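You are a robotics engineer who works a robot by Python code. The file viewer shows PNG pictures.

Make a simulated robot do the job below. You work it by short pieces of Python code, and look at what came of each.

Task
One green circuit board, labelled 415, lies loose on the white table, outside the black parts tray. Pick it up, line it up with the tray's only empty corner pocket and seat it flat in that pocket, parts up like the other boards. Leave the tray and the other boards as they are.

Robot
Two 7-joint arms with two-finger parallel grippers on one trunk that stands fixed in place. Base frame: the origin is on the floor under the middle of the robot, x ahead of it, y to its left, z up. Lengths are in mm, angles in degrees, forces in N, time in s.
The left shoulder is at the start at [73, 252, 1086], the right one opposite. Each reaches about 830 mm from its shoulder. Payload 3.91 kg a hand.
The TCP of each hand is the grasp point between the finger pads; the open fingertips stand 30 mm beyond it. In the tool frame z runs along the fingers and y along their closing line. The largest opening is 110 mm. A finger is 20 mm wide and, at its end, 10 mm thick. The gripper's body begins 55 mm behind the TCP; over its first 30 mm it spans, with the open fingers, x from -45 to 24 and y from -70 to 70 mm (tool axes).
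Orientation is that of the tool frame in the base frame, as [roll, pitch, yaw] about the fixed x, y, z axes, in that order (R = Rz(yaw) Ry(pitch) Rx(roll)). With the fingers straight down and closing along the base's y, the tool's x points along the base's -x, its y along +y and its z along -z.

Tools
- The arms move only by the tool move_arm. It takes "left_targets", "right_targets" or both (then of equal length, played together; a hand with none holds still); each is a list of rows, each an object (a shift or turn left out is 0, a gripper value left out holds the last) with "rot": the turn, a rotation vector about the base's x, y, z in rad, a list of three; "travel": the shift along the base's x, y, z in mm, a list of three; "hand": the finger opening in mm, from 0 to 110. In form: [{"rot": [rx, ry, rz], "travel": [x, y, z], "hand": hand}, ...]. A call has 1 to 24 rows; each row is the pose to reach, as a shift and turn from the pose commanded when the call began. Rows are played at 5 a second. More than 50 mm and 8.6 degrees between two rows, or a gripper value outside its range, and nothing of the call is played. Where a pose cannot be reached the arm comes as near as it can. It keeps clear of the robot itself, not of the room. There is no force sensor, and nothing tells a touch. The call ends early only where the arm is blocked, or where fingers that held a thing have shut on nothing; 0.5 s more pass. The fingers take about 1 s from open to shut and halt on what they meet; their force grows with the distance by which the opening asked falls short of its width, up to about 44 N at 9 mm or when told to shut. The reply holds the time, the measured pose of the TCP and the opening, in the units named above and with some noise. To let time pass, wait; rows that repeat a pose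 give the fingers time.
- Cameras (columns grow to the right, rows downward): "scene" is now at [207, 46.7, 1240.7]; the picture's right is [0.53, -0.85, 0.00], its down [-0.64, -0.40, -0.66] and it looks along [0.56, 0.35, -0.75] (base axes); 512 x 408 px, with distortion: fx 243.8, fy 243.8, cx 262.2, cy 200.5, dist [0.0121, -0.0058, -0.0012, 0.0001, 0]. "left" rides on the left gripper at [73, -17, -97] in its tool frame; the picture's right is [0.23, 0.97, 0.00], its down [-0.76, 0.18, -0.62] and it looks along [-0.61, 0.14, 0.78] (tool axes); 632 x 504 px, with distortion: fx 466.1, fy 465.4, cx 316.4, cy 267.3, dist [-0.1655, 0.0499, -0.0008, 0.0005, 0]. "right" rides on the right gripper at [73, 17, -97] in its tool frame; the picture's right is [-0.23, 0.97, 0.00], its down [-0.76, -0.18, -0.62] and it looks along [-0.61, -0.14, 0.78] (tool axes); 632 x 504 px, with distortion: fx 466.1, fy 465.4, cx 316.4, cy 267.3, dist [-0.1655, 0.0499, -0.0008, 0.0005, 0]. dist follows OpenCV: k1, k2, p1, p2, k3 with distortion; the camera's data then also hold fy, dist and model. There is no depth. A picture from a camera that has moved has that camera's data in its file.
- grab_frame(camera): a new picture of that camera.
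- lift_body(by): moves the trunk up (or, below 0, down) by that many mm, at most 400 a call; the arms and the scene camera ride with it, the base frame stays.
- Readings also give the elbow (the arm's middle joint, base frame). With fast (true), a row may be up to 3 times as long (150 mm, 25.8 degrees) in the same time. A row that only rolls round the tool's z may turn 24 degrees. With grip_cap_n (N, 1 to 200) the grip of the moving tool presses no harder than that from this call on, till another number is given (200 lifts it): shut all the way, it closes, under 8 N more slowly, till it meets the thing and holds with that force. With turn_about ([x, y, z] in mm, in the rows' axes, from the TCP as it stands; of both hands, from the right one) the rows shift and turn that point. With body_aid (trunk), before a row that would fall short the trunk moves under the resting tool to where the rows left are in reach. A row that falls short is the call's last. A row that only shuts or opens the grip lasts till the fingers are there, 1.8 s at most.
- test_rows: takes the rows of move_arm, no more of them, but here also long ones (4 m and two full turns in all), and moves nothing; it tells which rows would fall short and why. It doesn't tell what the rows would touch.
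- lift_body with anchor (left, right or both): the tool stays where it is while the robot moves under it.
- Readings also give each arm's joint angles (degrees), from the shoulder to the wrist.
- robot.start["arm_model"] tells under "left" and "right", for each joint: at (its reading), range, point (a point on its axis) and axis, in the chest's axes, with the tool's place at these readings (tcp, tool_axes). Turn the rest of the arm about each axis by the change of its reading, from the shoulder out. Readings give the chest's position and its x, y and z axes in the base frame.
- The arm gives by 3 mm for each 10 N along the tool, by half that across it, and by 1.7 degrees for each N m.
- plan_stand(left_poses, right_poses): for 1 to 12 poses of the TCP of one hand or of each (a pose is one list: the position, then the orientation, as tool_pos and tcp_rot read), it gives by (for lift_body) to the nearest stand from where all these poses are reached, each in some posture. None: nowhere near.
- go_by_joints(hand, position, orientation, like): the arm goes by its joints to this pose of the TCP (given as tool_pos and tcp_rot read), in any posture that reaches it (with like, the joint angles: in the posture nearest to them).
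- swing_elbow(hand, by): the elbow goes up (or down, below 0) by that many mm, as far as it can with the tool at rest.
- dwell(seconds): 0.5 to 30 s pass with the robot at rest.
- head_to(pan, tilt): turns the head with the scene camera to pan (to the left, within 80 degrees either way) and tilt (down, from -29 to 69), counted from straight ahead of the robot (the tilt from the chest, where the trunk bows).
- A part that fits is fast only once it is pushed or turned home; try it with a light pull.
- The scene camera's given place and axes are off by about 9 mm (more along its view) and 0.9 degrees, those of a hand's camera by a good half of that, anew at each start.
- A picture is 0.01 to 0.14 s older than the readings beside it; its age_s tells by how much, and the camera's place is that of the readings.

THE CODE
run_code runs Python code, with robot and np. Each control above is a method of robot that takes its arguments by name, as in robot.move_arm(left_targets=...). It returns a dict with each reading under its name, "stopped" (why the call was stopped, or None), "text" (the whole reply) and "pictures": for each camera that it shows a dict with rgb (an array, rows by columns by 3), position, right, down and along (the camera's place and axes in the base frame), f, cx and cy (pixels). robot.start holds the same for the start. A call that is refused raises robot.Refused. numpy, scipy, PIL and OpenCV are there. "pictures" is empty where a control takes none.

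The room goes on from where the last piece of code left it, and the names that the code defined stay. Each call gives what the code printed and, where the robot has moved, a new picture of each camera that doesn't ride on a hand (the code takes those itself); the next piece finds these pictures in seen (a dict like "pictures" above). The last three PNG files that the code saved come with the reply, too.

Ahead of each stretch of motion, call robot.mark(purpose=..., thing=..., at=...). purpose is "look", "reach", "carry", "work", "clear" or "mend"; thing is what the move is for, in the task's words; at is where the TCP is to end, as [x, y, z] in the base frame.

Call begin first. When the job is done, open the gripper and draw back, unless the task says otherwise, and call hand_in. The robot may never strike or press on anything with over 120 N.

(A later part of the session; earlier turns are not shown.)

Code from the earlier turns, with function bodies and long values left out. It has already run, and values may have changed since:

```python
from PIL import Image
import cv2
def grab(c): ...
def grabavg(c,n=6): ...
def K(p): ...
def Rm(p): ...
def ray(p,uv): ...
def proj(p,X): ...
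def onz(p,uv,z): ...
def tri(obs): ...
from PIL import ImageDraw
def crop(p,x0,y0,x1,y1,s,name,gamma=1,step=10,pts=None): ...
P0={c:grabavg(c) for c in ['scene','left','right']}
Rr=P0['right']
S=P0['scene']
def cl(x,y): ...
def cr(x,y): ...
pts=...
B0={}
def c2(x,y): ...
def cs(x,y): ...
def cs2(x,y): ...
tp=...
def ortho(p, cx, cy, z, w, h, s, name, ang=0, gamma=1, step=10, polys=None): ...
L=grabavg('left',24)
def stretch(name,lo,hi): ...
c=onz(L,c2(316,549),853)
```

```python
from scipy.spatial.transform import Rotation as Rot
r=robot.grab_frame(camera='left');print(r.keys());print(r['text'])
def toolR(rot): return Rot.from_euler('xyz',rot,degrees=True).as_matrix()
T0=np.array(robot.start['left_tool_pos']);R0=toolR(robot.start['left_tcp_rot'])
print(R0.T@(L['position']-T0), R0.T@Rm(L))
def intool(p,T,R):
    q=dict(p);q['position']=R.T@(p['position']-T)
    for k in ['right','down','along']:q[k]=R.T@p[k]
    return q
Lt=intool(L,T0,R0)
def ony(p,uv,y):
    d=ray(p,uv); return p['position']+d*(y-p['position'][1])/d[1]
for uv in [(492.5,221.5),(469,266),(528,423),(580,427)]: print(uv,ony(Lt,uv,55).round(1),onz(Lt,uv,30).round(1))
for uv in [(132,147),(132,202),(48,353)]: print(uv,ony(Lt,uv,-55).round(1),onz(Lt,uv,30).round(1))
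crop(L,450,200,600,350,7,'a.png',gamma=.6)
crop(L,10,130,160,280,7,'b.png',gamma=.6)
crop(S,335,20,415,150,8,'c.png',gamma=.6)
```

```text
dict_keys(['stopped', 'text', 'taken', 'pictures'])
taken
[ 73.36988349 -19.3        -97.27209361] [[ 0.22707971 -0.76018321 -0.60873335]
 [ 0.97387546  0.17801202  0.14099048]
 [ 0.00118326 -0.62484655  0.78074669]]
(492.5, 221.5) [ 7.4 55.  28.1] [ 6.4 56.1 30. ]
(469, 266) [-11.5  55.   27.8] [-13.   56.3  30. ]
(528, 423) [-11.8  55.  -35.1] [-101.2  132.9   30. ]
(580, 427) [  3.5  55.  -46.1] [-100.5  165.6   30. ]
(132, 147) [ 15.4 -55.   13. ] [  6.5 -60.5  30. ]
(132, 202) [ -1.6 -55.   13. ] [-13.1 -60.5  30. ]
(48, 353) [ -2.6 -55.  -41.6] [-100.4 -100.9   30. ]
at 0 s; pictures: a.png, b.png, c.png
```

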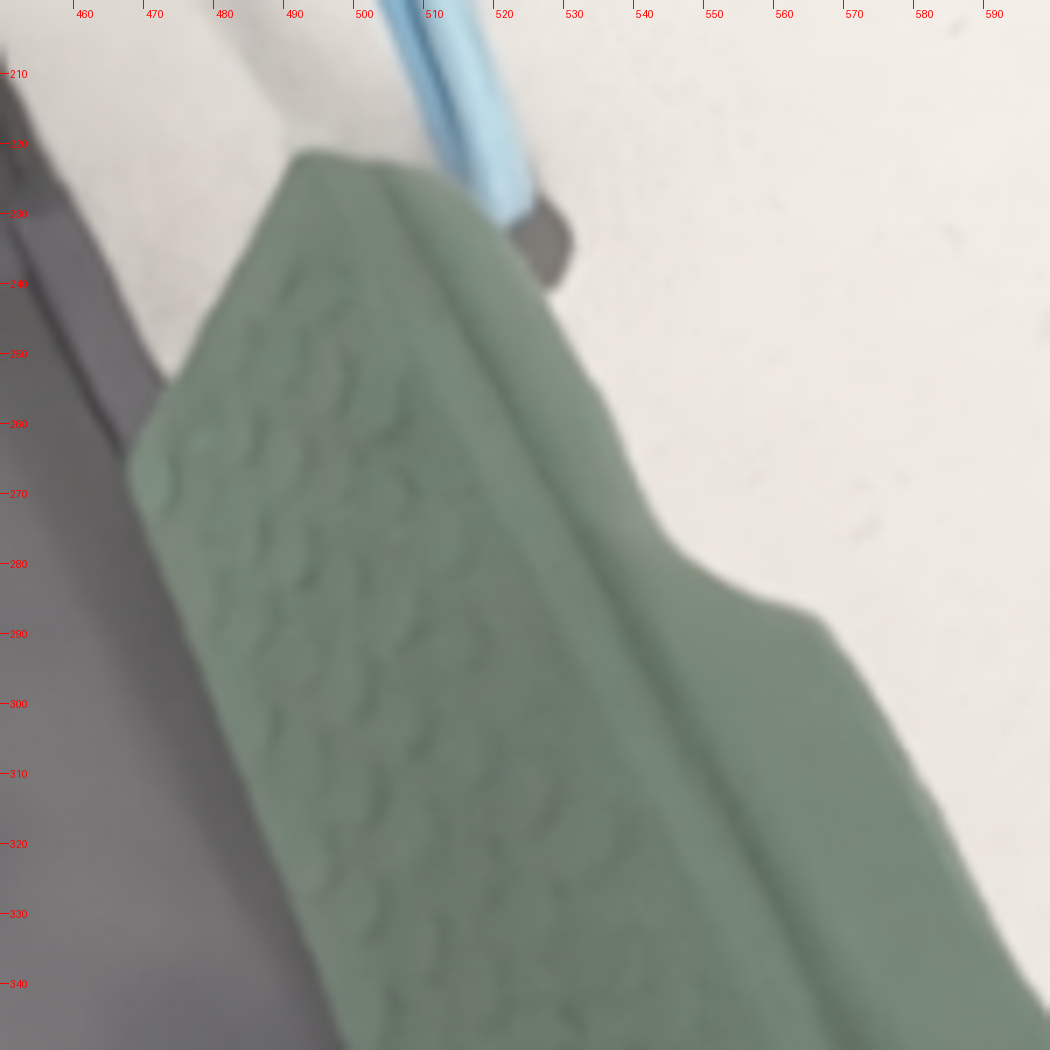

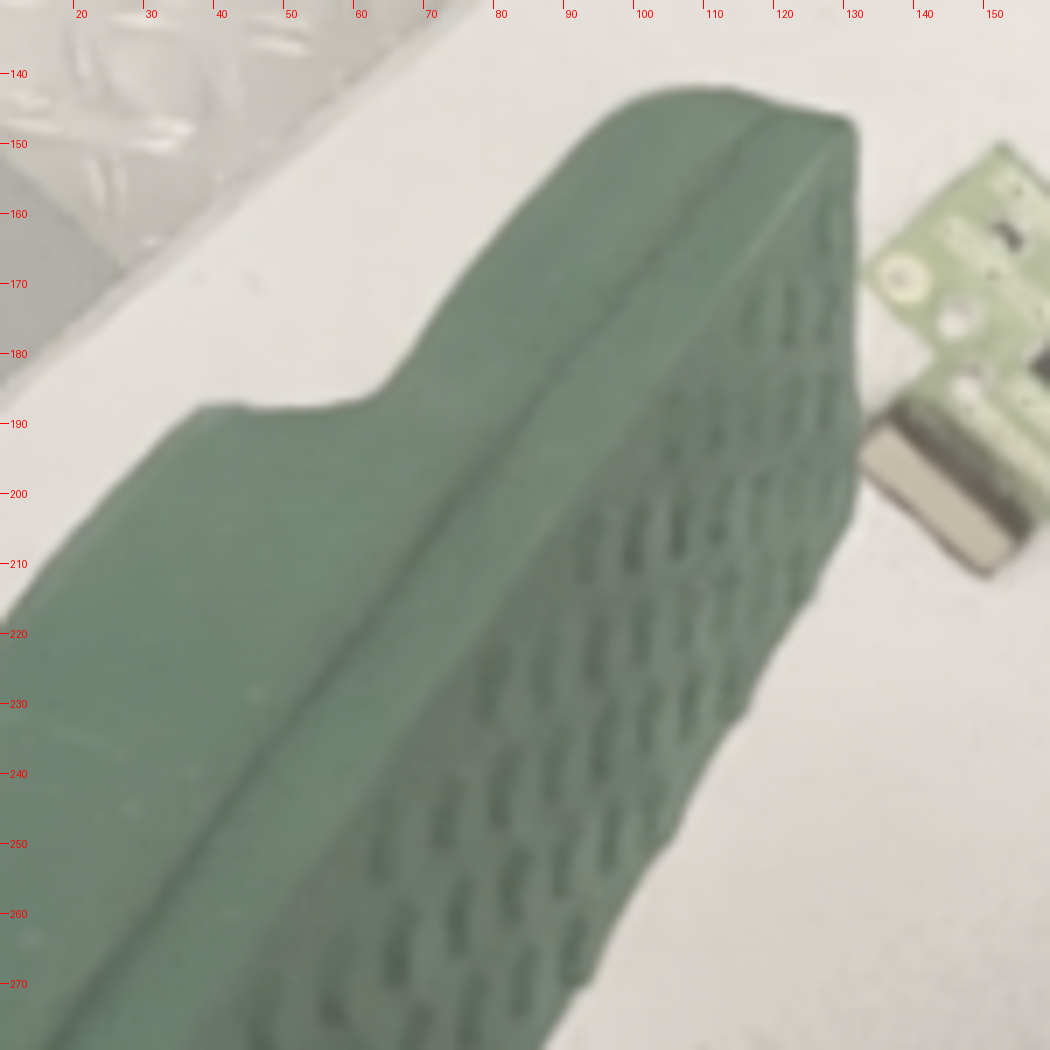

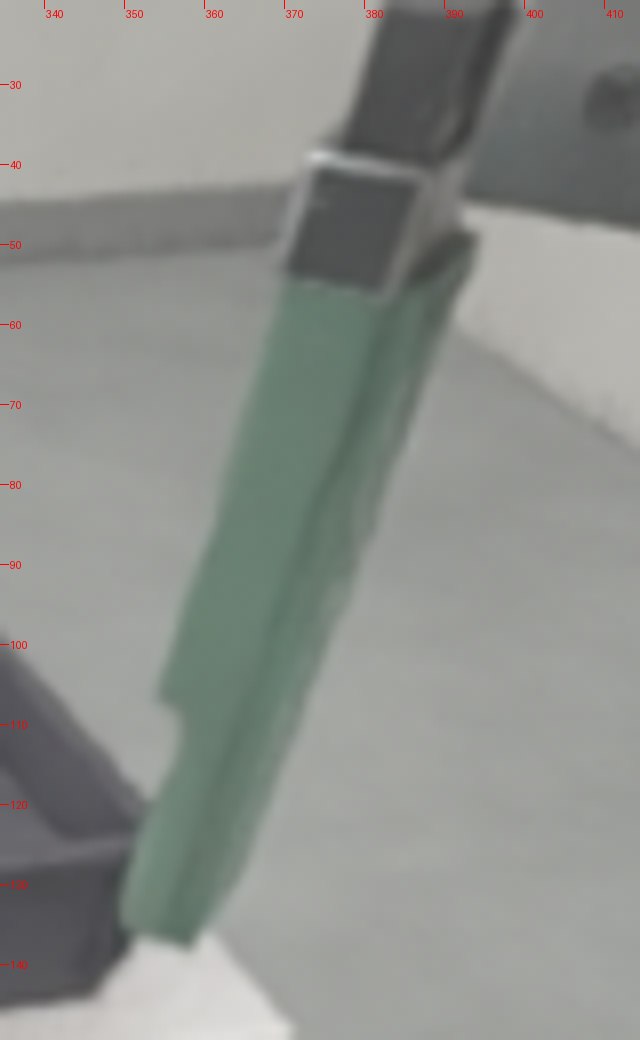

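```python
def smooth(n):
    t=np.arange(1,n+1)/n; return 3*t**2-2*t**3
def rows(travel,rot=(0,0,0),n=8,hand=None,h0=None):
    out=[]
    for s in smooth(n):
        r={'travel':[float(x) for x in np.array(travel)*s],'rot':[float(x) for x in np.array(rot)*s]}
        if hand is not None: r['hand']=float(hand if h0 is None else h0+(hand-h0)*s)
        out.append(r)
    return out
for uv in [(300,208),(150,290)]: print('riser',onz(L,uv,749))
goal=np.array([565,206,855.])
rw=rows(goal-T0,(0,0,np.radians(51)),15,hand=36,h0=110)
print(robot.test_rows(left_targets=rw)['text'])
print(robot.test_rows(left_targets=[rw[-1],{'travel':list(np.array([565,206,786.])-T0),'rot':[0,0,np.radians(51)]},{'travel':list(np.array([565,230,970.])-T0),'rot':[0,0,np.radians(51)]},{'travel':list(np.array([608,485,970.])-T0),'rot':[0,0,np.radians(44)]},{'travel':list(np.array([608,485,880.])-T0),'rot':[0,0,np.radians(44)]}])['text'])
```

```text
riser [534.66528509 406.38540198 749.        ]
riser [726.45085962 213.40061225 749.        ]
every row is in reach
every row is in reach
at 0 s; pictures: scene
```

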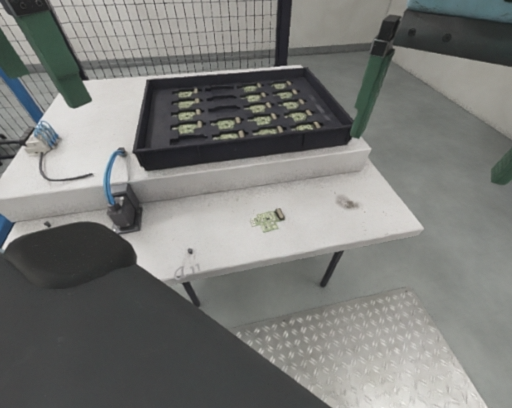

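```python
robot.mark(purpose='reach',thing='green circuit board 415',at=[565,206,787])
r1=robot.move_arm(left_targets=rw);print(r1['text'])
P1={c:grabavg(c,8) for c in ['scene','left','right']}
for c in P1: print(c,{k:v for k,v in P1[c].items() if k in['position','right','down','along']})
crop(P1['left'],0,0,632,504,2,'a.png',step=50)
crop(P1['right'],332,0,632,240,4,'b.png',step=50)
```

```text
t: 3.4
left_tool_pos: [564.6, 205.8, 854.2]
left_tcp_rot: [-180.0, -0.2, -129.1]
left_finger_gap: 36.8
left_joint angles: [-44.5, 146.7, 60.5, 90.0, -76.7, 69.2, -78.1]
left_elbow: [359.2, 413.8, 1145.0]
right_tool_pos: [431.5, 12.5, 1150.9]
right_tcp_rot: [180.0, 0.1, -180.0]
right_finger_gap: 110.2
right_joint angles: [138.9, 5.8, -67.1, 84.8, -72.5, 115.1, -93.4]
right_elbow: [388.4, -257.4, 1202.0]
left joints allow a turn about the tool's z of: [90.0, -250.0]
trunk travel left (down, up): [-350.0, 165.0]
chest position: [56.2, 0.3, 1095.0]
chest axes: [[0.8595, 0.0, -0.5111], [0.0, 1.0, 0.0], [0.5111, 0.0, 0.8595]]
head pan, tilt: [32.0, 48.9]
scene {'position': array([ 206.9,   46.7, 1241. ]), 'right': array([ 0.5293, -0.8485,  0.    ]), 'down': array([-0.6393, -0.3988, -0.6575]), 'along': array([ 0.5578,  0.348 , -0.7535])}
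left {'position': array([531. , 137.3, 951.9]), 'right': array([-8.993e-01,  4.374e-01,  2.000e-04]), 'down': array([0.3429, 0.7048, 0.621 ]), 'along': array([ 0.2715,  0.5586, -0.7838])}
right {'position': array([ 358.6,   30.9, 1247.2]), 'right': array([2.289e-01, 9.735e-01, 9.000e-04]), 'down': array([ 0.7594, -0.1791,  0.6256]), 'along': array([ 0.6091, -0.1425, -0.7802])}
at 3 s; pictures: scene, a.png, b.png
```

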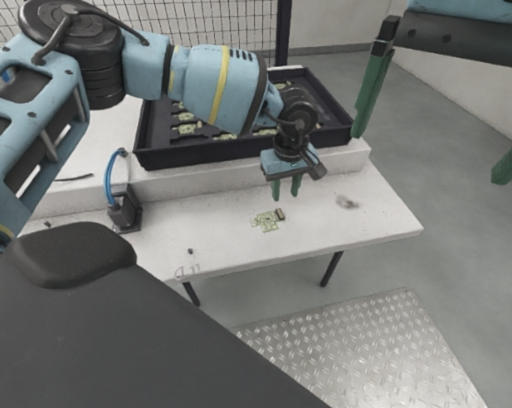

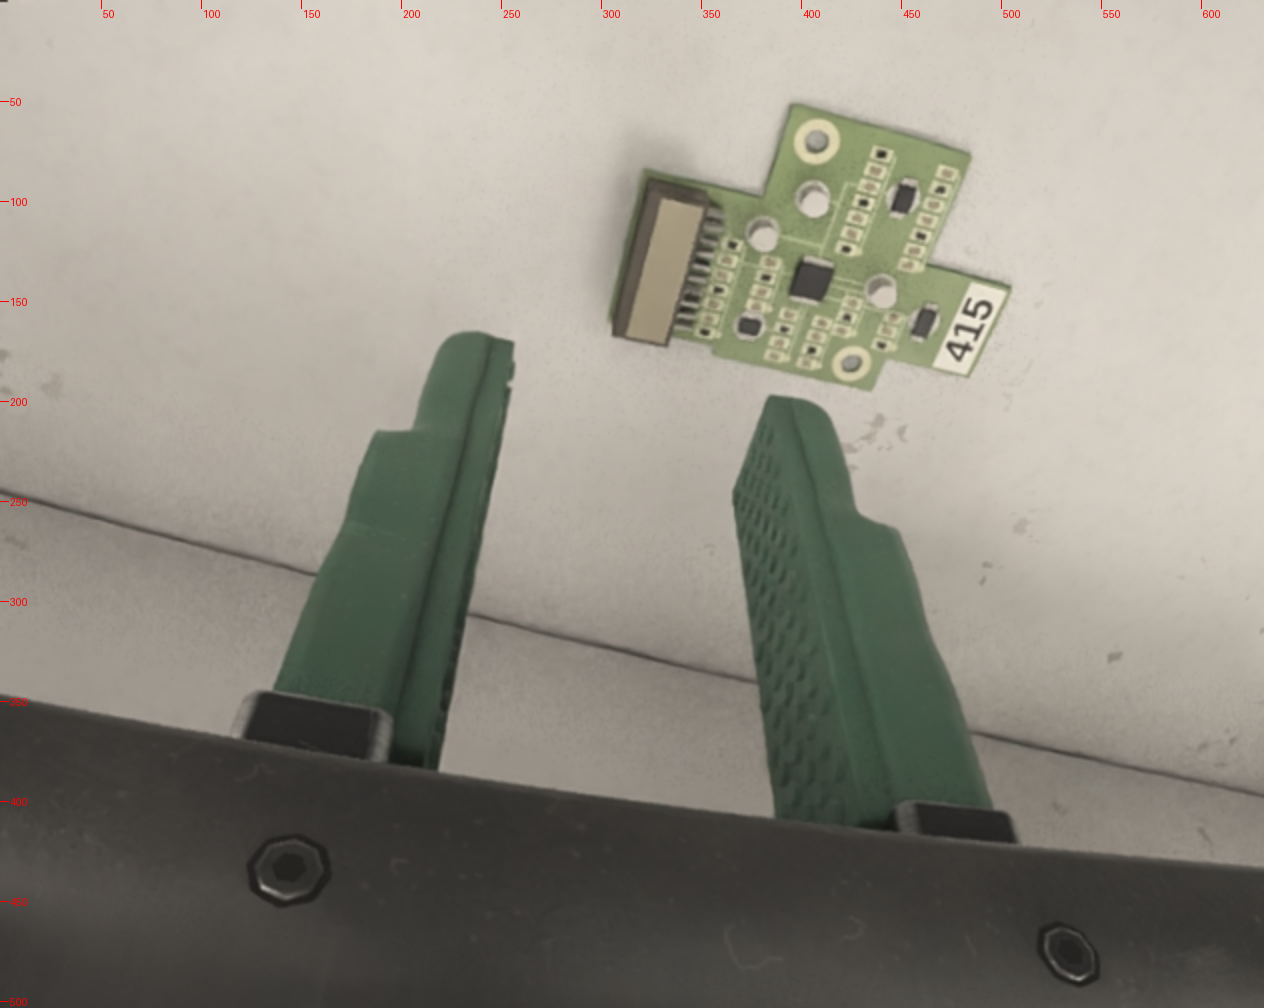

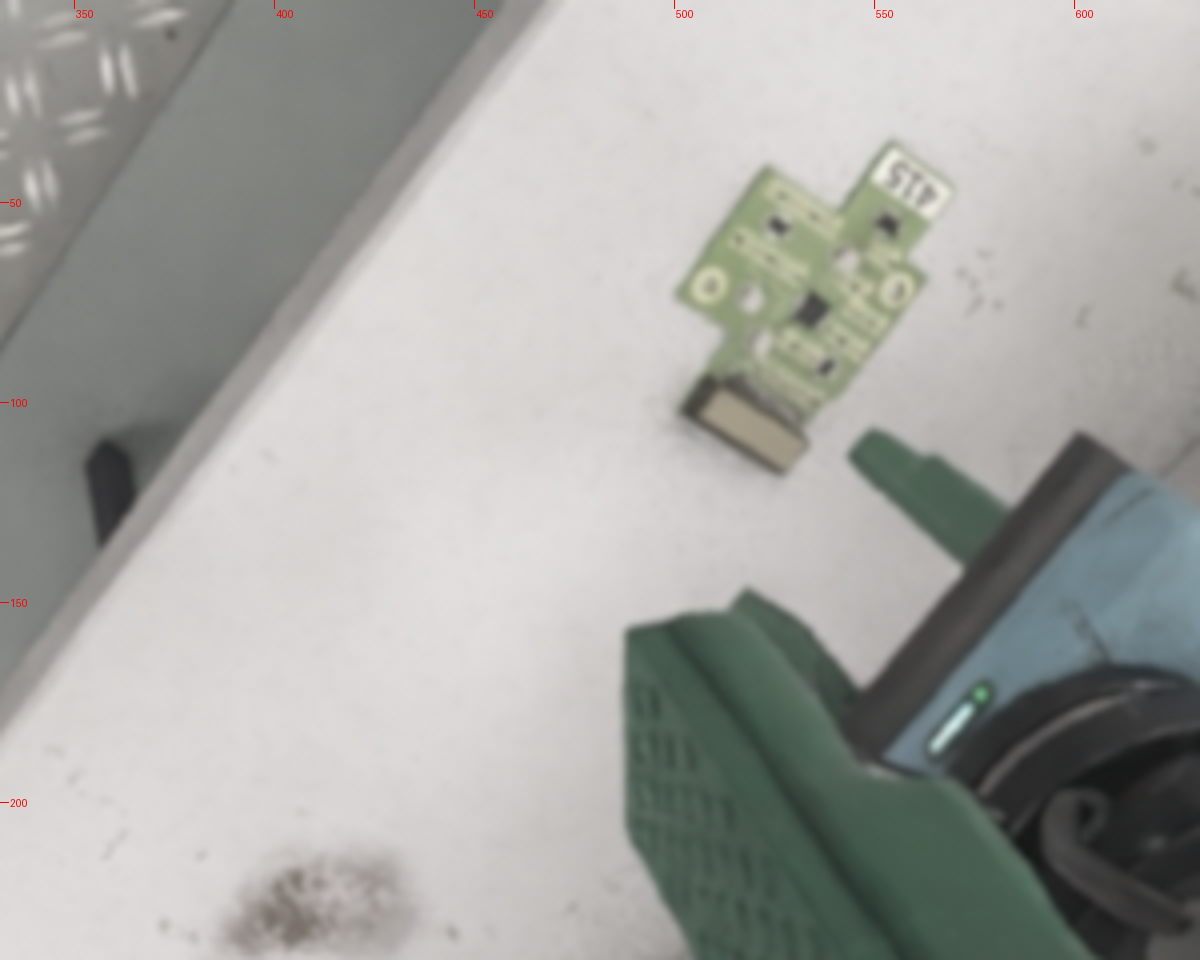

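```python
L1=P1['left']
crop(L1,295,40,515,205,6,'a.png',gamma=.8)
crop(L1,210,150,420,260,6,'b.png',gamma=.7)
i0=ortho(L,560,260,749,300,220,3,None,ang=-39);i1=ortho(L1,560,260,749,300,220,3,None,ang=-39)
def hp(i):
    g=i.mean(2);return np.clip((g/cv2.GaussianBlur(g,(0,0),20)-1)*700+160,0,255)
Image.fromarray(np.vstack([hp(i0),hp(i1)]).astype('uint8')).save('c.png')
```

```text
code9:7: RuntimeWarning: invalid value encountered in divide
  g=i.mean(2);return np.clip((g/cv2.GaussianBlur(g,(0,0),20)-1)*700+160,0,255)
code9:8: RuntimeWarning: invalid value encountered in cast
  Image.fromarray(np.vstack([hp(i0),hp(i1)]).astype('uint8')).save('c.png')
at 3 s; pictures: a.png, b.png, c.png
```

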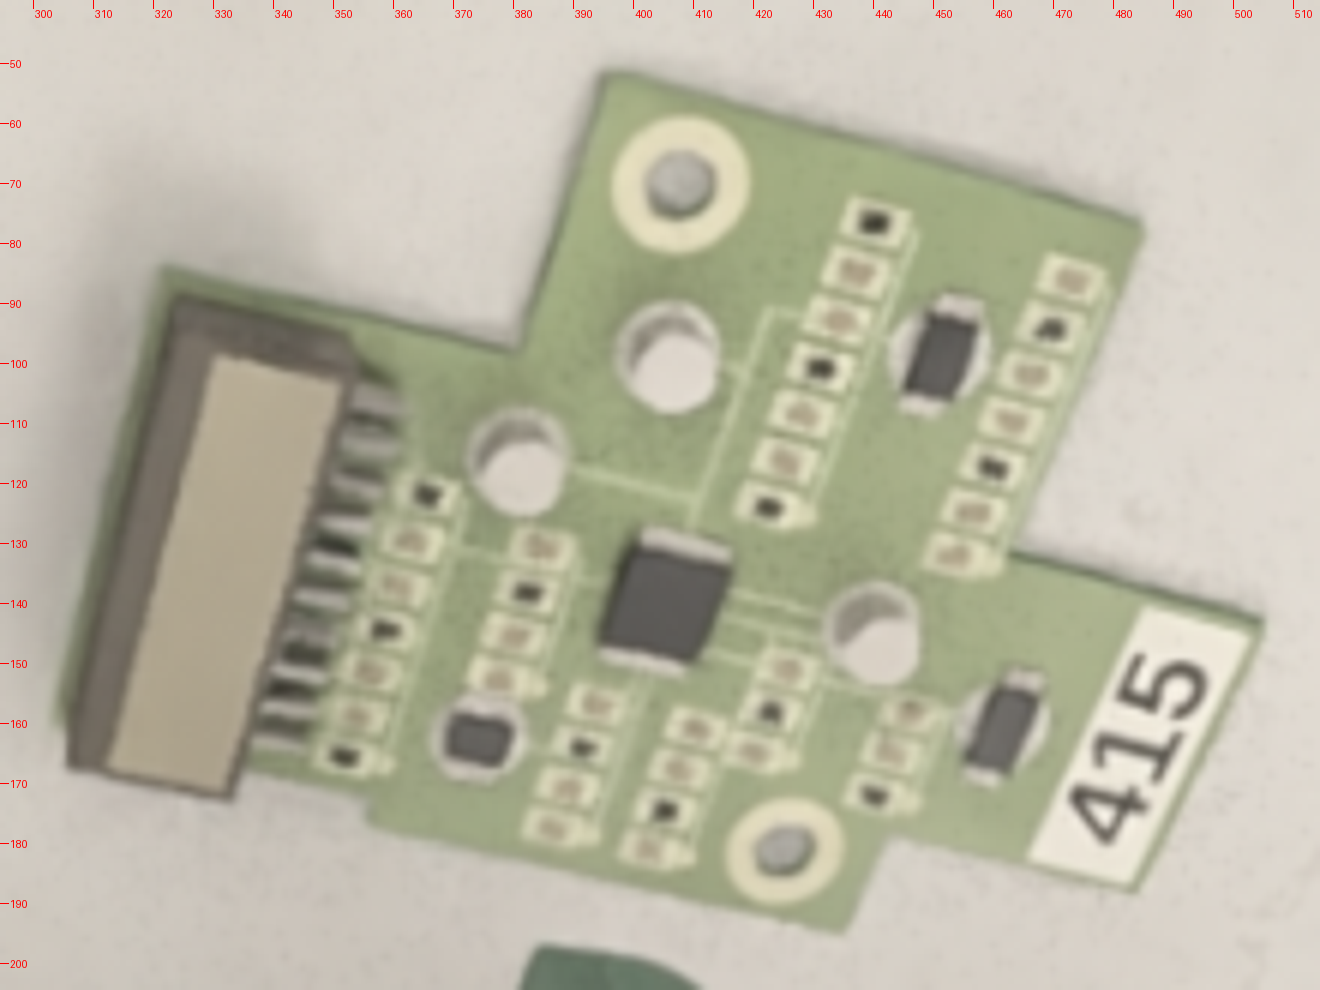

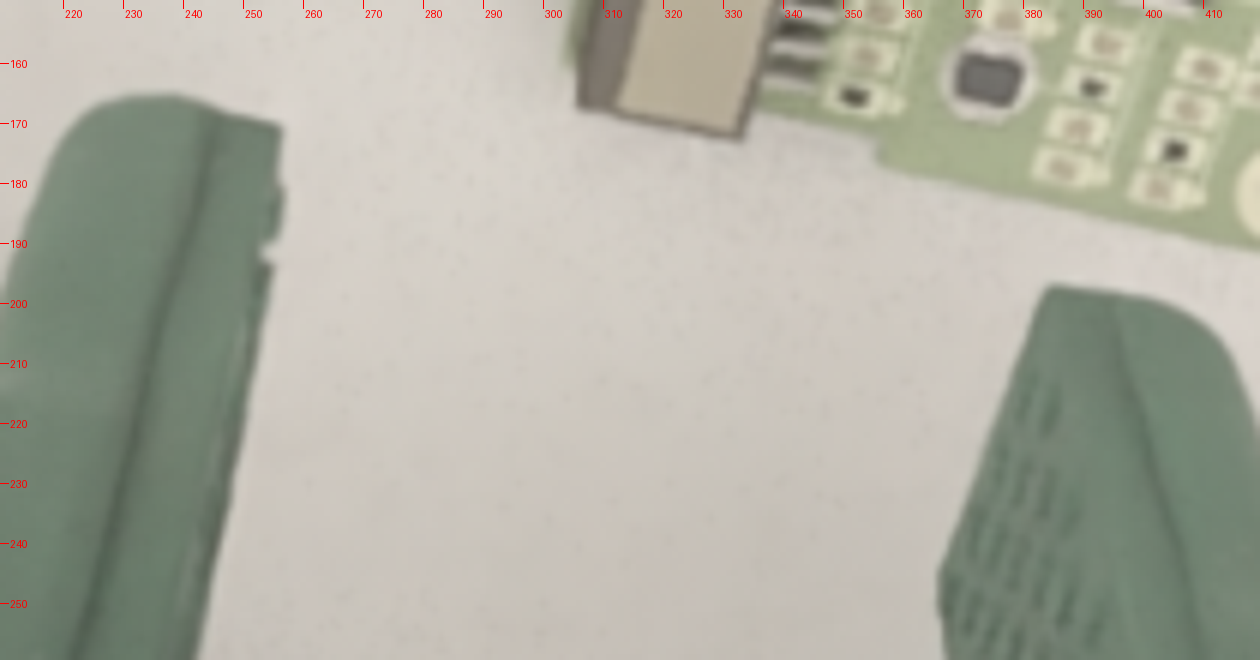

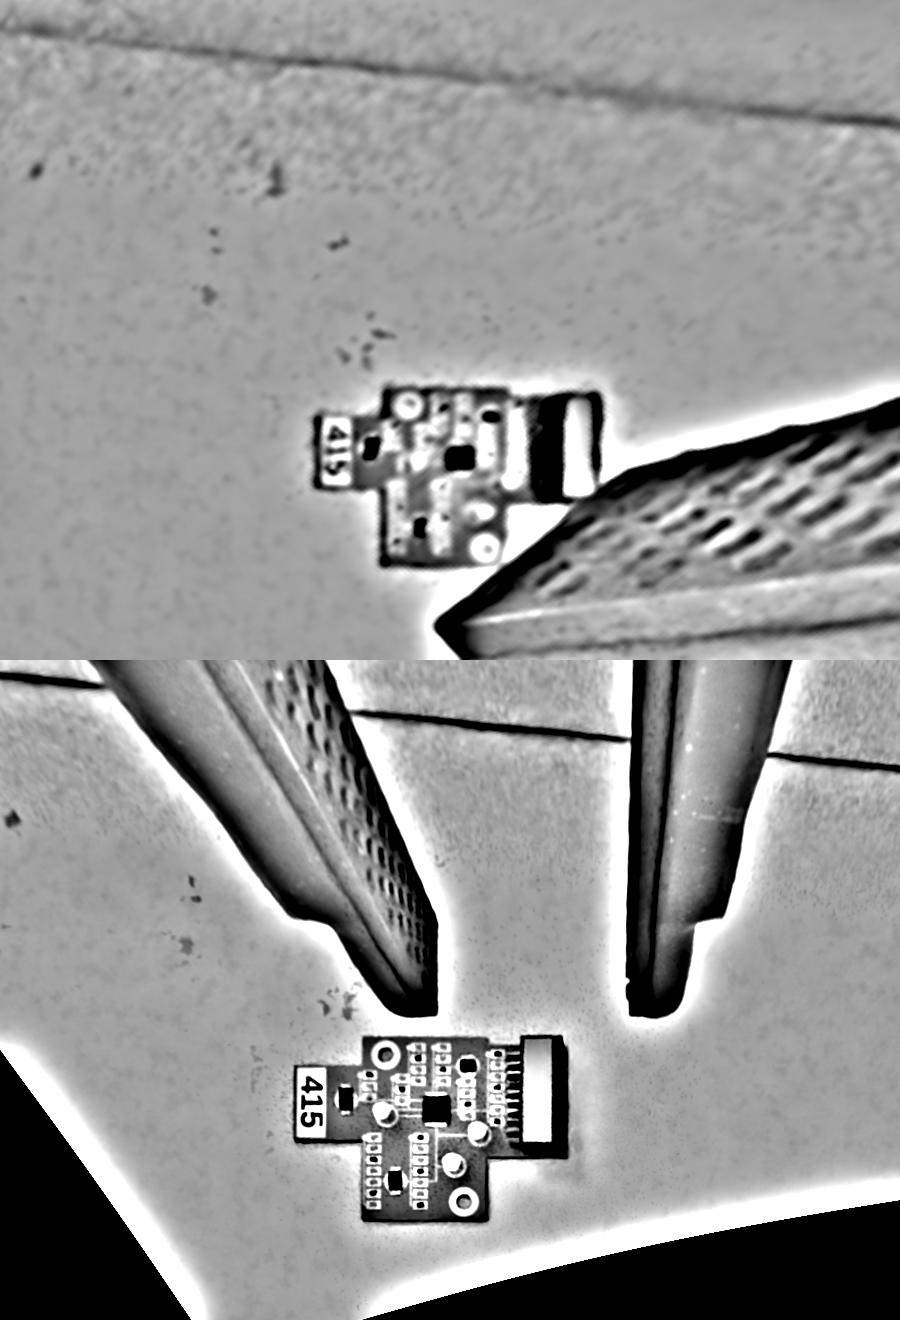

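```python
from scipy.optimize import least_squares
def uv2w(u,v,c,ang,z):
    a=np.radians(ang);return np.array([c[0]+u*np.cos(a)-v*np.sin(a),c[1]+u*np.sin(a)+v*np.cos(a),z])
def match(pa,pb,Xa,off,half=7,srch=4,blur=1.0,s=5,blurb=.2):
    # patch around Xa in pa (sharp), searched in pb around Xa+off
    A=ortho(pa,Xa[0],Xa[1],Xa[2],2*half+8,2*half+8,s,None);A=cv2.GaussianBlur(A,(0,0),blur*s)[4*s:-4*s,4*s:-4*s]
    B=ortho(pb,Xa[0]+off[0],Xa[1]+off[1],Xa[2],2*(half+srch),2*(half+srch),s,None);B=cv2.GaussianBlur(B,(0,0),blurb*s)
    m=cv2.matchTemplate(B,np.ascontiguousarray(A),cv2.TM_CCOEFF_NORMED);iy,ix=np.unravel_index(m.argmax(),m.shape)
    if not(0<ix<m.shape[1]-1 and 0<iy<m.shape[0]-1): return None
    dx=.5*(m[iy,ix-1]-m[iy,ix+1])/(m[iy,ix-1]-2*m[iy,ix]+m[iy,ix+1]);dy=.5*(m[iy-1,ix]-m[iy+1,ix])/(m[iy-1,ix]-2*m[iy,ix]+m[iy+1,ix])
    d=np.array([off[0]+(ix+dx)/s-srch,off[1]-((iy+dy)/s-srch),0])
    return proj(pa,Xa)[0],proj(pb,Xa+d)[0],m.max(),d
def c1(x,y): return (295+x/6-.5,40+y/6-.5)
obs=[] # (view,point,uv,sigma)
lev={}
off0=(onz(L,cl(660,546),750)-onz(L1,c1(785,851),750))[:2];offR=(onz(Rr,cr(662,477),750)-onz(L1,c1(785,851),750))[:2];print(off0,offR)
feat={}
for i,(x,y) in enumerate([(12,158),(193,230),(186,285),(338,345)]):
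    feat['t%d'%i]=(uv2w((x-450)/3,-(y-330)/3,(560,260),-39,749),'t',7)
for k,(xy,h) in {'ring1':((681,184),6),'ring2':((785,851),6),'lab':((1140,745),10),'c1':((1145,225),6),'in1':((520,352),4),'ic2':((940,355),5),'ic3':((479,738),5)}.items():
    feat[k]=(onz(L1,c1(*xy),750.5),'b' if k[:2]!='ic' else None,h)
for k,(X,lv,h) in feat.items():
    lev[k]=lv;obs.append(('L1',k,proj(L1,X)[0],.2))
    for nm,p,off in [('L0',L,off0),('R0',Rr,offR)]:
        m=match(L1,p,X,off,half=h)
        print(k,nm,None if m is None else (round(m[2],2),m[3].round(2)))
        if m is not None and m[2]>.7: obs.append((nm,k,m[1],.25 if nm=='L0' else .4))
```

```text
[ 3.41434191 -6.58699017] [13.26451082 -2.72624858]
t0 L0 (np.float32(0.93), array([ 3.83, -8.03,  0.  ]))
t0 R0 None
t1 L0 (np.float32(0.84), array([ 3.05, -7.47,  0.  ]))
t1 R0 None
t2 L0 (np.float32(0.77), array([ 3.13, -7.52,  0.  ]))
t2 R0 (np.float32(0.83), array([14.12, -5.51,  0.  ]))
t3 L0 (np.float32(0.9), array([ 2.72, -6.5 ,  0.  ]))
t3 R0 (np.float32(0.95), array([13.02, -3.46,  0.  ]))
ring1 L0 (np.float32(0.79), array([ 3.09, -4.82,  0.  ]))
ring1 R0 (np.float32(0.93), array([12.87, -0.82,  0.  ]))
ring2 L0 (np.float32(0.68), array([ 3.2 , -6.01,  0.  ]))
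ring2 R0 (np.float32(0.87), array([13.31, -2.5 ,  0.  ]))
lab L0 (np.float32(0.9), array([ 3.63, -6.18,  0.  ]))
lab R0 (np.float32(0.98), array([14.11, -2.74,  0.  ]))
c1 L0 (np.float32(0.97), array([ 2.66, -3.78,  0.  ]))
c1 R0 (np.float32(0.99), array([13.81, -1.54,  0.  ]))
in1 L0 (np.float32(0.92), array([ 2.87, -4.44,  0.  ]))
in1 R0 (np.float32(0.94), array([11.82, -1.27,  0.  ]))
ic2 L0 (np.float32(0.96), array([ 3.78, -5.91,  0.  ]))
ic2 R0 (np.float32(0.94), array([13.68, -1.66,  0.  ]))
ic3 L0 (np.float32(0.91), array([ 2.66, -6.5 ,  0.  ]))
ic3 R0 (np.float32(0.95), array([12.34, -2.25,  0.  ]))
at 3 s; pictures: none, as the robot has not moved
```

```python
obs=[(v,k,uv,(.5 if v!='L1' else s)) for v,k,uv,s in obs]
# connector beige plate corners
for k,xy in {'conA':(342,381),'conB':(226,792),'conC':(104,767),'conD':(216,352)}.items():
    lev[k]='c';obs.append(('L1',k,np.array(c1(*xy)),.4));obs.append(('L0',k,np.array(cl(*pts[k][0])),.7));obs.append(('R0',k,np.array(cr(*pts[k][1])),.8))
for k,xy in {'c2':(603,72),'tab1':(1265,622),'tab2':(1137,893),'c3':(845,935)}.items():
    lev[k]='b';obs.append(('L1',k,np.array(c1(*xy)),.4));obs.append(('L0',k,np.array(cl(*pts[k][0])),1));obs.append(('R0',k,np.array(cr(*pts[k][1])),1))
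T1=np.array(r1['left_tool_pos']);R1=toolR(r1['left_tcp_rot'])
print(R1.T@(L1['position']-T1),R1.T@Rm(L1))
Rr0=toolR(robot.start['right_tcp_rot']);print(Rr0.T@(Rr['position']-np.array(robot.start['right_tool_pos'])),Rr0.T@Rm(Rr))
Mn=Rot.from_matrix([R0.T@Rm(L),R1.T@Rm(L1)]).mean().as_matrix();tn=np.array([73,-17,-97.])
def toolpose(p,T,R):
    Rc=Rm(p)@Mn.T;Ra=Rot.from_matrix([R,Rc]).mean().as_matrix()
    return (T+p['position']-Ra@tn)/2,Ra
views={'L0':toolpose(L,T0,R0),'L1':toolpose(L1,T1,R1)}
print({k:(v[0],Rot.from_matrix(v[1]).as_euler('xyz',degrees=True)) for k,v in views.items()})
def cf(x,y): return (210+x/6-.5,150+y/6-.5)
# finger corners: (sx,sy,gap,uv)
fobs=[(1,1,110.1,(450+297/7-.5,200+146/7-.5)),(-1,1,110.1,(450+122/7-.5,200+468/7-.5)),(1,-1,110.1,(10+857/7-.5,130+120/7-.5)),(-1,-1,110.1,(10+859/7-.5,130+508/7-.5)),
(1,1,36.8,cf(1046,284)),(-1,1,36.8,cf(934,582)),(1,-1,36.8,cf(284,125))]
def mkcam(pos,R,base=None):
    q=dict(base or L);q['position']=pos;q['right'],q['down'],q['along']=R.T;return q
def fproj(pos,R,X):
    Xc=(X-pos)@R;x=Xc[...,0]/Xc[...,2];y=Xc[...,1]/Xc[...,2];r2=x*x+y*y;k1,k2,p1,p2,k3=L['dist'];f=1+k1*r2+k2*r2*r2
    return np.stack([(x*f+2*p1*x*y+p2*(r2+2*x*x))*L['f']+L['cx'],(y*f+p1*(r2+2*y*y)+2*p2*x*y)*L['fy']+L['cy']],-1)
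def bundle(obs,views,fobs,lev,verbose=True):
    names=sorted({o[1] for o in obs});vs=list(views);lvs=sorted({lev.get(n) for n in names}-{None})
    nom={v:mkcam(T+R@tn,R@Mn) for v,(T,R) in views.items()};nom['R0']=Rr
    X0=[]
    for n in names:
        oo=[(nom[o[0]],tuple(o[2])) for o in obs if o[1]==n]
        X0.append(onz(*oo[0],zinit[lev[n]]) if lev.get(n) else tri(oo)[0])
    x0=np.r_[np.zeros(12+3+6*len(vs)),[zinit[l] for l in lvs],np.ravel(X0)]
    def unpack(x):
        tm=tn+x[:3];M=Rot.from_rotvec(np.radians(x[3:6])).as_matrix()@Mn
        cams={'R0':(Rr['position']+x[6:9],Rot.from_rotvec(np.radians(x[9:12])).as_matrix()@Rm(Rr))};tools={}
        for i,v in enumerate(vs):
            d=x[15+6*i:21+6*i];T=views[v][0]+d[:3];R=Rot.from_rotvec(np.radians(d[3:])).as_matrix()@views[v][1];cams[v]=(T+R@tm,R@M);tools[v]=(T,R)
        j=15+6*len(vs);return tm,M,cams,tools,dict(zip(lvs,x[j:j+len(lvs)])),dict(zip(names,x[j+len(lvs):].reshape(-1,3)))
    def res(x):
        tm,M,cams,tools,Z,X=unpack(x)
        r=[x[:3]/3,x[3:6]/.35,x[6:9]/3,x[9:12]/.35,x[12:15]/np.array([.4,.3,.4])]
        for i in range(len(vs)): r.append(x[15+6*i:21+6*i]/np.array([.5,.5,.5,.07,.07,.07]))
        for n in names:
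            if lev.get(n): r.append([(X[n][2]-Z[lev[n]])/.15])
        for v,n,uv,s in obs: r.append((fproj(*cams[v],X[n])-uv)/s)
        for sx,sy,g,uv in fobs: r.append((fproj(tm,M,np.array([sx*(10+x[12]),sy*(g/2+x[13]),30+x[14]]))-uv)/.5)
        return np.concatenate(r)
    s=least_squares(res,x0,loss='soft_l1',f_scale=2);sd=np.sqrt(np.diag(np.linalg.inv(s.jac.T@s.jac)))
    out=unpack(s.x)
    if verbose:
        print('cost',s.cost,len(s.fun)-len(x0));print('mount',s.x[:6].round(2),sd[:6].round(2));print('right',s.x[6:12].round(2),'finger',s.x[12:15].round(2));print(s.x[15:15+6*len(vs)].reshape(-1,6).round(2))
        j=15+6*len(vs);print(out[4],sd[j:j+len(lvs)]);print('fing res',(s.fun[-2*len(fobs):]*.5).round(1))
    return out
zinit={'t':749,'b':750.5,'c':762}
tm,M,cams,tools,Z,X=bundle(obs,views,fobs,lev)
for k in X: print(k,X[k].round(1))
```

```text
[ 74.69046969 -17.12613353 -97.43987524] [[ 2.27733991e-01 -7.61043402e-01 -6.07412685e-01]
 [ 9.73723200e-01  1.78376571e-01  1.41580116e-01]
 [ 5.99578710e-04 -6.23694428e-01  7.81668025e-01]]
[ 72.73181385  18.4        -96.42708776] [[-2.28912599e-01 -7.60543296e-01 -6.07596015e-01]
 [ 9.73446850e-01 -1.79169009e-01 -1.42477004e-01]
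 [-5.02445781e-04 -6.24077208e-01  7.81362519e-01]]
{'L0': (array([ 295.23576902,  373.94105675, 1171.25016281]), array([-1.79996649e+02, -7.75212339e-02,  1.79990397e+02])), 'L1': (array([564.09649131, 205.09461024, 854.4091376 ]), array([ 179.9966283 ,   -0.2224782 , -129.09039585]))}
cost 19.856223540384754 79
mount [ 1.16  0.77  4.86  0.02 -0.25  0.04] [0.44 0.31 0.59 0.11 0.15 0.09]
right [-6.15 -1.37  2.97  0.02  0.53  0.42] finger [-0.4   0.84 -0.02]
[[ 0.08 -0.09 -0.01 -0.01 -0.01  0.01]
 [ 0.04  0.12 -0.06  0.01  0.   -0.02]]
{'b': np.float64(752.6133671706407), 'c': np.float64(762.6379393226418), 't': np.float64(751.3725527557842)} [1.38681923 1.688434   1.24363294]
fing res [ 0.1  0.3  0.4  0.   0.2 -0.1 -0.1  0.3 -0.5 -0.3 -0.1 -0.2  0.1 -0. ]
c1 [490.6 216.6 752.6]
c2 [521.6 191.4 752.6]
c3 [527.7 262.3 752.6]
conA [545.2 200.2 762.6]
conB [565.2 224.7 762.6]
conC [572.3 219.  762.6]
conD [552.  194.7 762.6]
ic2 [506.9 219.1 754. ]
ic3 [547.7 232.8 754.3]
in1 [533.9 207.  752.6]
lab [501.4 255.9 752.7]
ring1 [519.5 200.6 752.6]
ring2 [529.7 253.  752.6]
t0 [484.3 389.  751.3]
t1 [515.  334.1 751.4]
t2 [502.1 321.6 751.4]
t3 [527.9 275.7 751.4]
tab1 [489.8 249.9 752.6]
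tab2 [504.8 268.7 752.6]
at 3 s; pictures: none, as the robot has not moved
```

```python
C1=mkcam(*cams['L1'],base=L1);C0=mkcam(*cams['L0'],base=L)
ol=[(160,265),(520,353),(603,73),(1146,223),(1008,553),(1265,623),(1137,893),(892,838),(845,935),(362,823),(370,797),(50,728)]
O=np.array([onz(C1,c1(*q),Z['b']) for q in ol])
for i in range(len(O)):
    d=O[(i+1)%len(O)]-O[i];print(O[i].round(1),np.linalg.norm(d).round(1),np.degrees(np.arctan2(d[1],d[0])).round(1))
ortho(C1,559,209,Z['c'],50,60,18,'a.png',ang=-39.3,gamma=.6,step=5)
ortho(C1,531,228,Z['b'],110,80,11,'b.png',ang=-39.3,gamma=.8,step=5)
ortho(mkcam(*cams['R0'],base=Rr),559,209,Z['c'],50,60,18,'c.png',ang=-39.3,gamma=.6,step=5)
```

```text
[554.1 190.6 752.6] 26.0 140.6
[534.  207.1 752.6] 19.9 -128.2
[521.6 191.4 752.6] 40.0 141.2
[490.5 216.5 752.6] 25.5 51.0
[506.5 236.3 752.6] 21.6 140.8
[489.8 249.9 752.6] 24.1 51.5
[504.8 268.7 752.6] 21.4 -38.2
[521.6 255.5 752.6] 9.1 48.4
[527.7 262.3 752.6] 40.5 -39.7
[558.8 236.5 752.6] 2.3 -128.8
[557.3 234.7 752.6] 25.2 -39.3
[576.8 218.7 752.6] 36.2 -129.0
at 3 s; pictures: a.png, b.png, c.png
```

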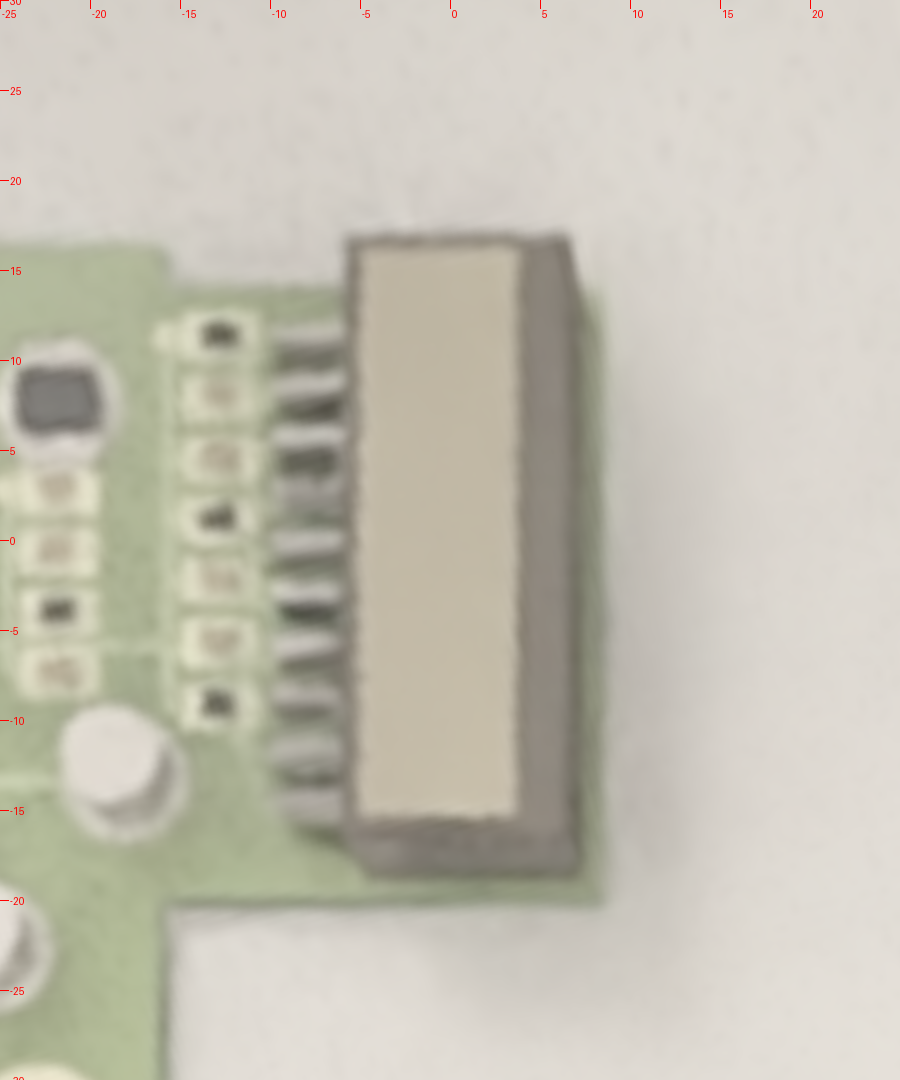

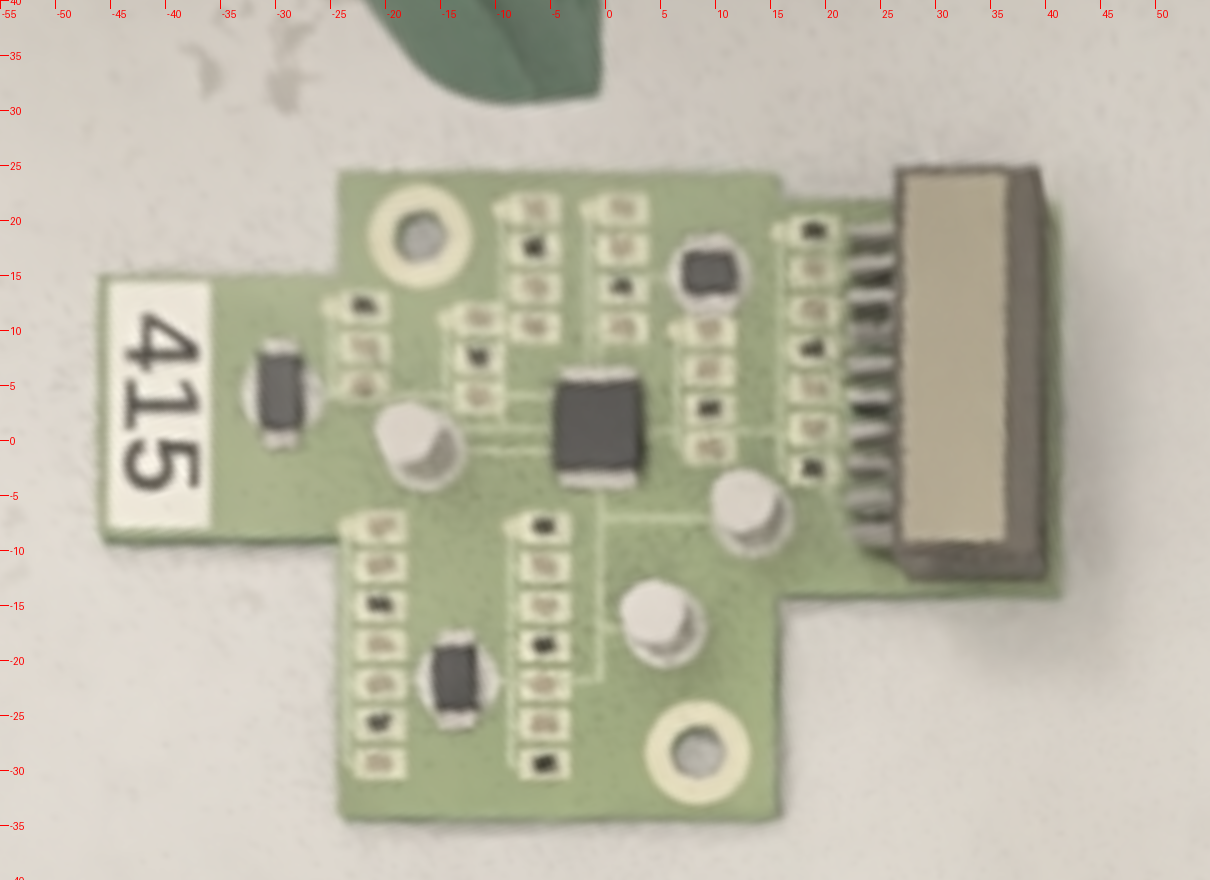

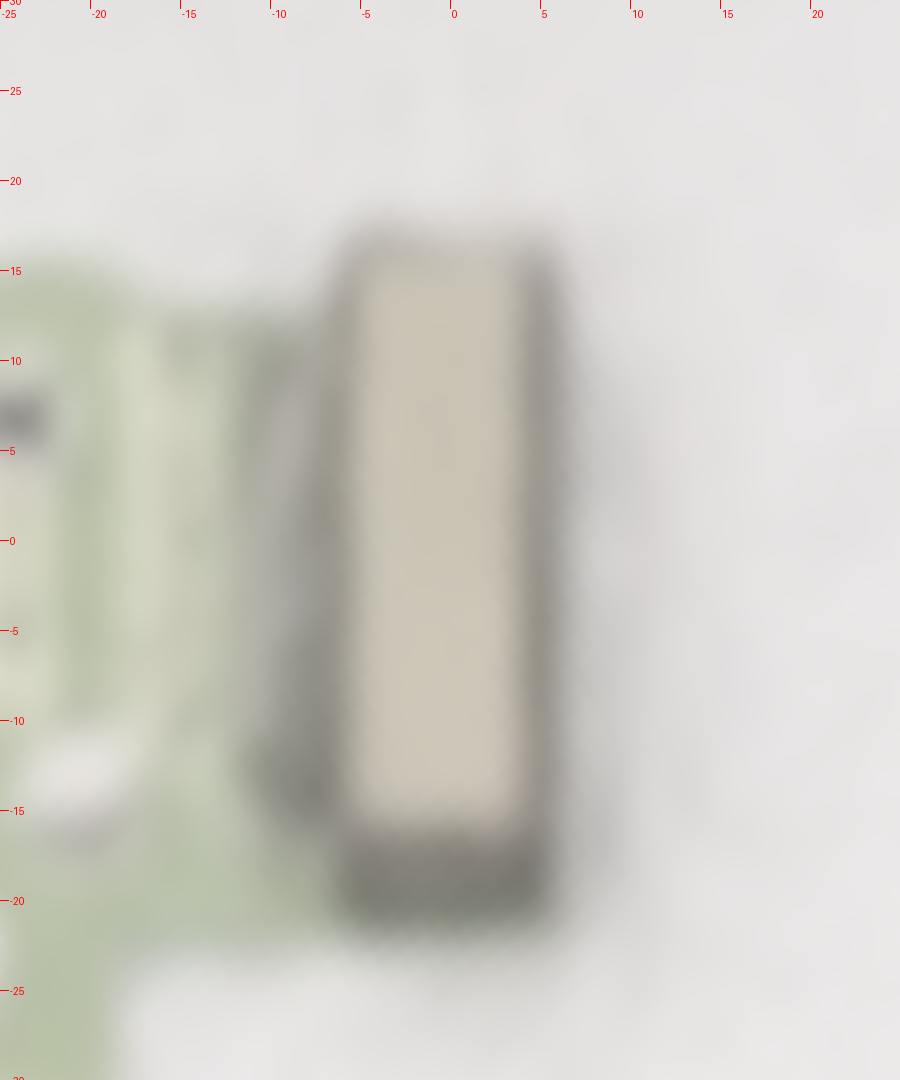

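```python
G=uv2w(.4,.8+2.5,(559,209),-39.3,788.0);print(G)
robot.mark(purpose='reach',thing='green circuit board 415',at=[float(x) for x in G])
tr=G-tools['L1'][0]
rw=rows(tr,(0,0,np.radians(-.2)),6,hand=22,h0=36)
for r_,s in zip(rw,[.25,.6,.9,1,1,1]): r_['travel'][0]=float(tr[0]*s);r_['travel'][1]=float(tr[1]*s)
r2=robot.move_arm(left_targets=rw);print(r2['text'])
P2={c:grabavg(c,8) for c in ['scene','left','right']};L2=P2['left']
views['L2']=toolpose(L2,np.array(r2['left_tool_pos']),toolR(r2['left_tcp_rot']));print(views['L2'][0])
crop(L2,230,70,600,320,4,'a.png',gamma=.8,step=20)
crop(P2['right'],480,25,600,145,8,'b.png',gamma=.7)
```

```text
[561.39969296 211.30032034 788.        ]
t: 5.1
left_tool_pos: [560.8, 211.4, 788.0]
left_tcp_rot: [179.9, -0.2, -129.1]
left_finger_gap: 23.1
left_joint angles: [-51.9, 146.7, 60.6, 88.2, -82.4, 64.8, -77.6]
left_elbow: [367.1, 413.2, 1103.6]
right_tool_pos: [431.4, 12.4, 1151.2]
right_tcp_rot: [180.0, 0.2, -180.0]
right_finger_gap: 110.2
right_joint angles: [139.4, 5.7, -66.9, 84.5, -72.3, 115.4, -93.4]
right_elbow: [387.4, -259.0, 1199.4]
left joints allow a turn about the tool's z of: [90.0, -250.0]
trunk travel left (down, up): [-350.0, 165.0]
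chest position: [55.8, -0.1, 1093.4]
chest axes: [[0.8578, 0.0, -0.514], [0.0, 1.0, 0.0], [0.514, 0.0, 0.8578]]
head pan, tilt: [32.0, 48.9]
[561.01164238 211.42900525 788.02120818]
at 5 s; pictures: scene, a.png, b.png
```

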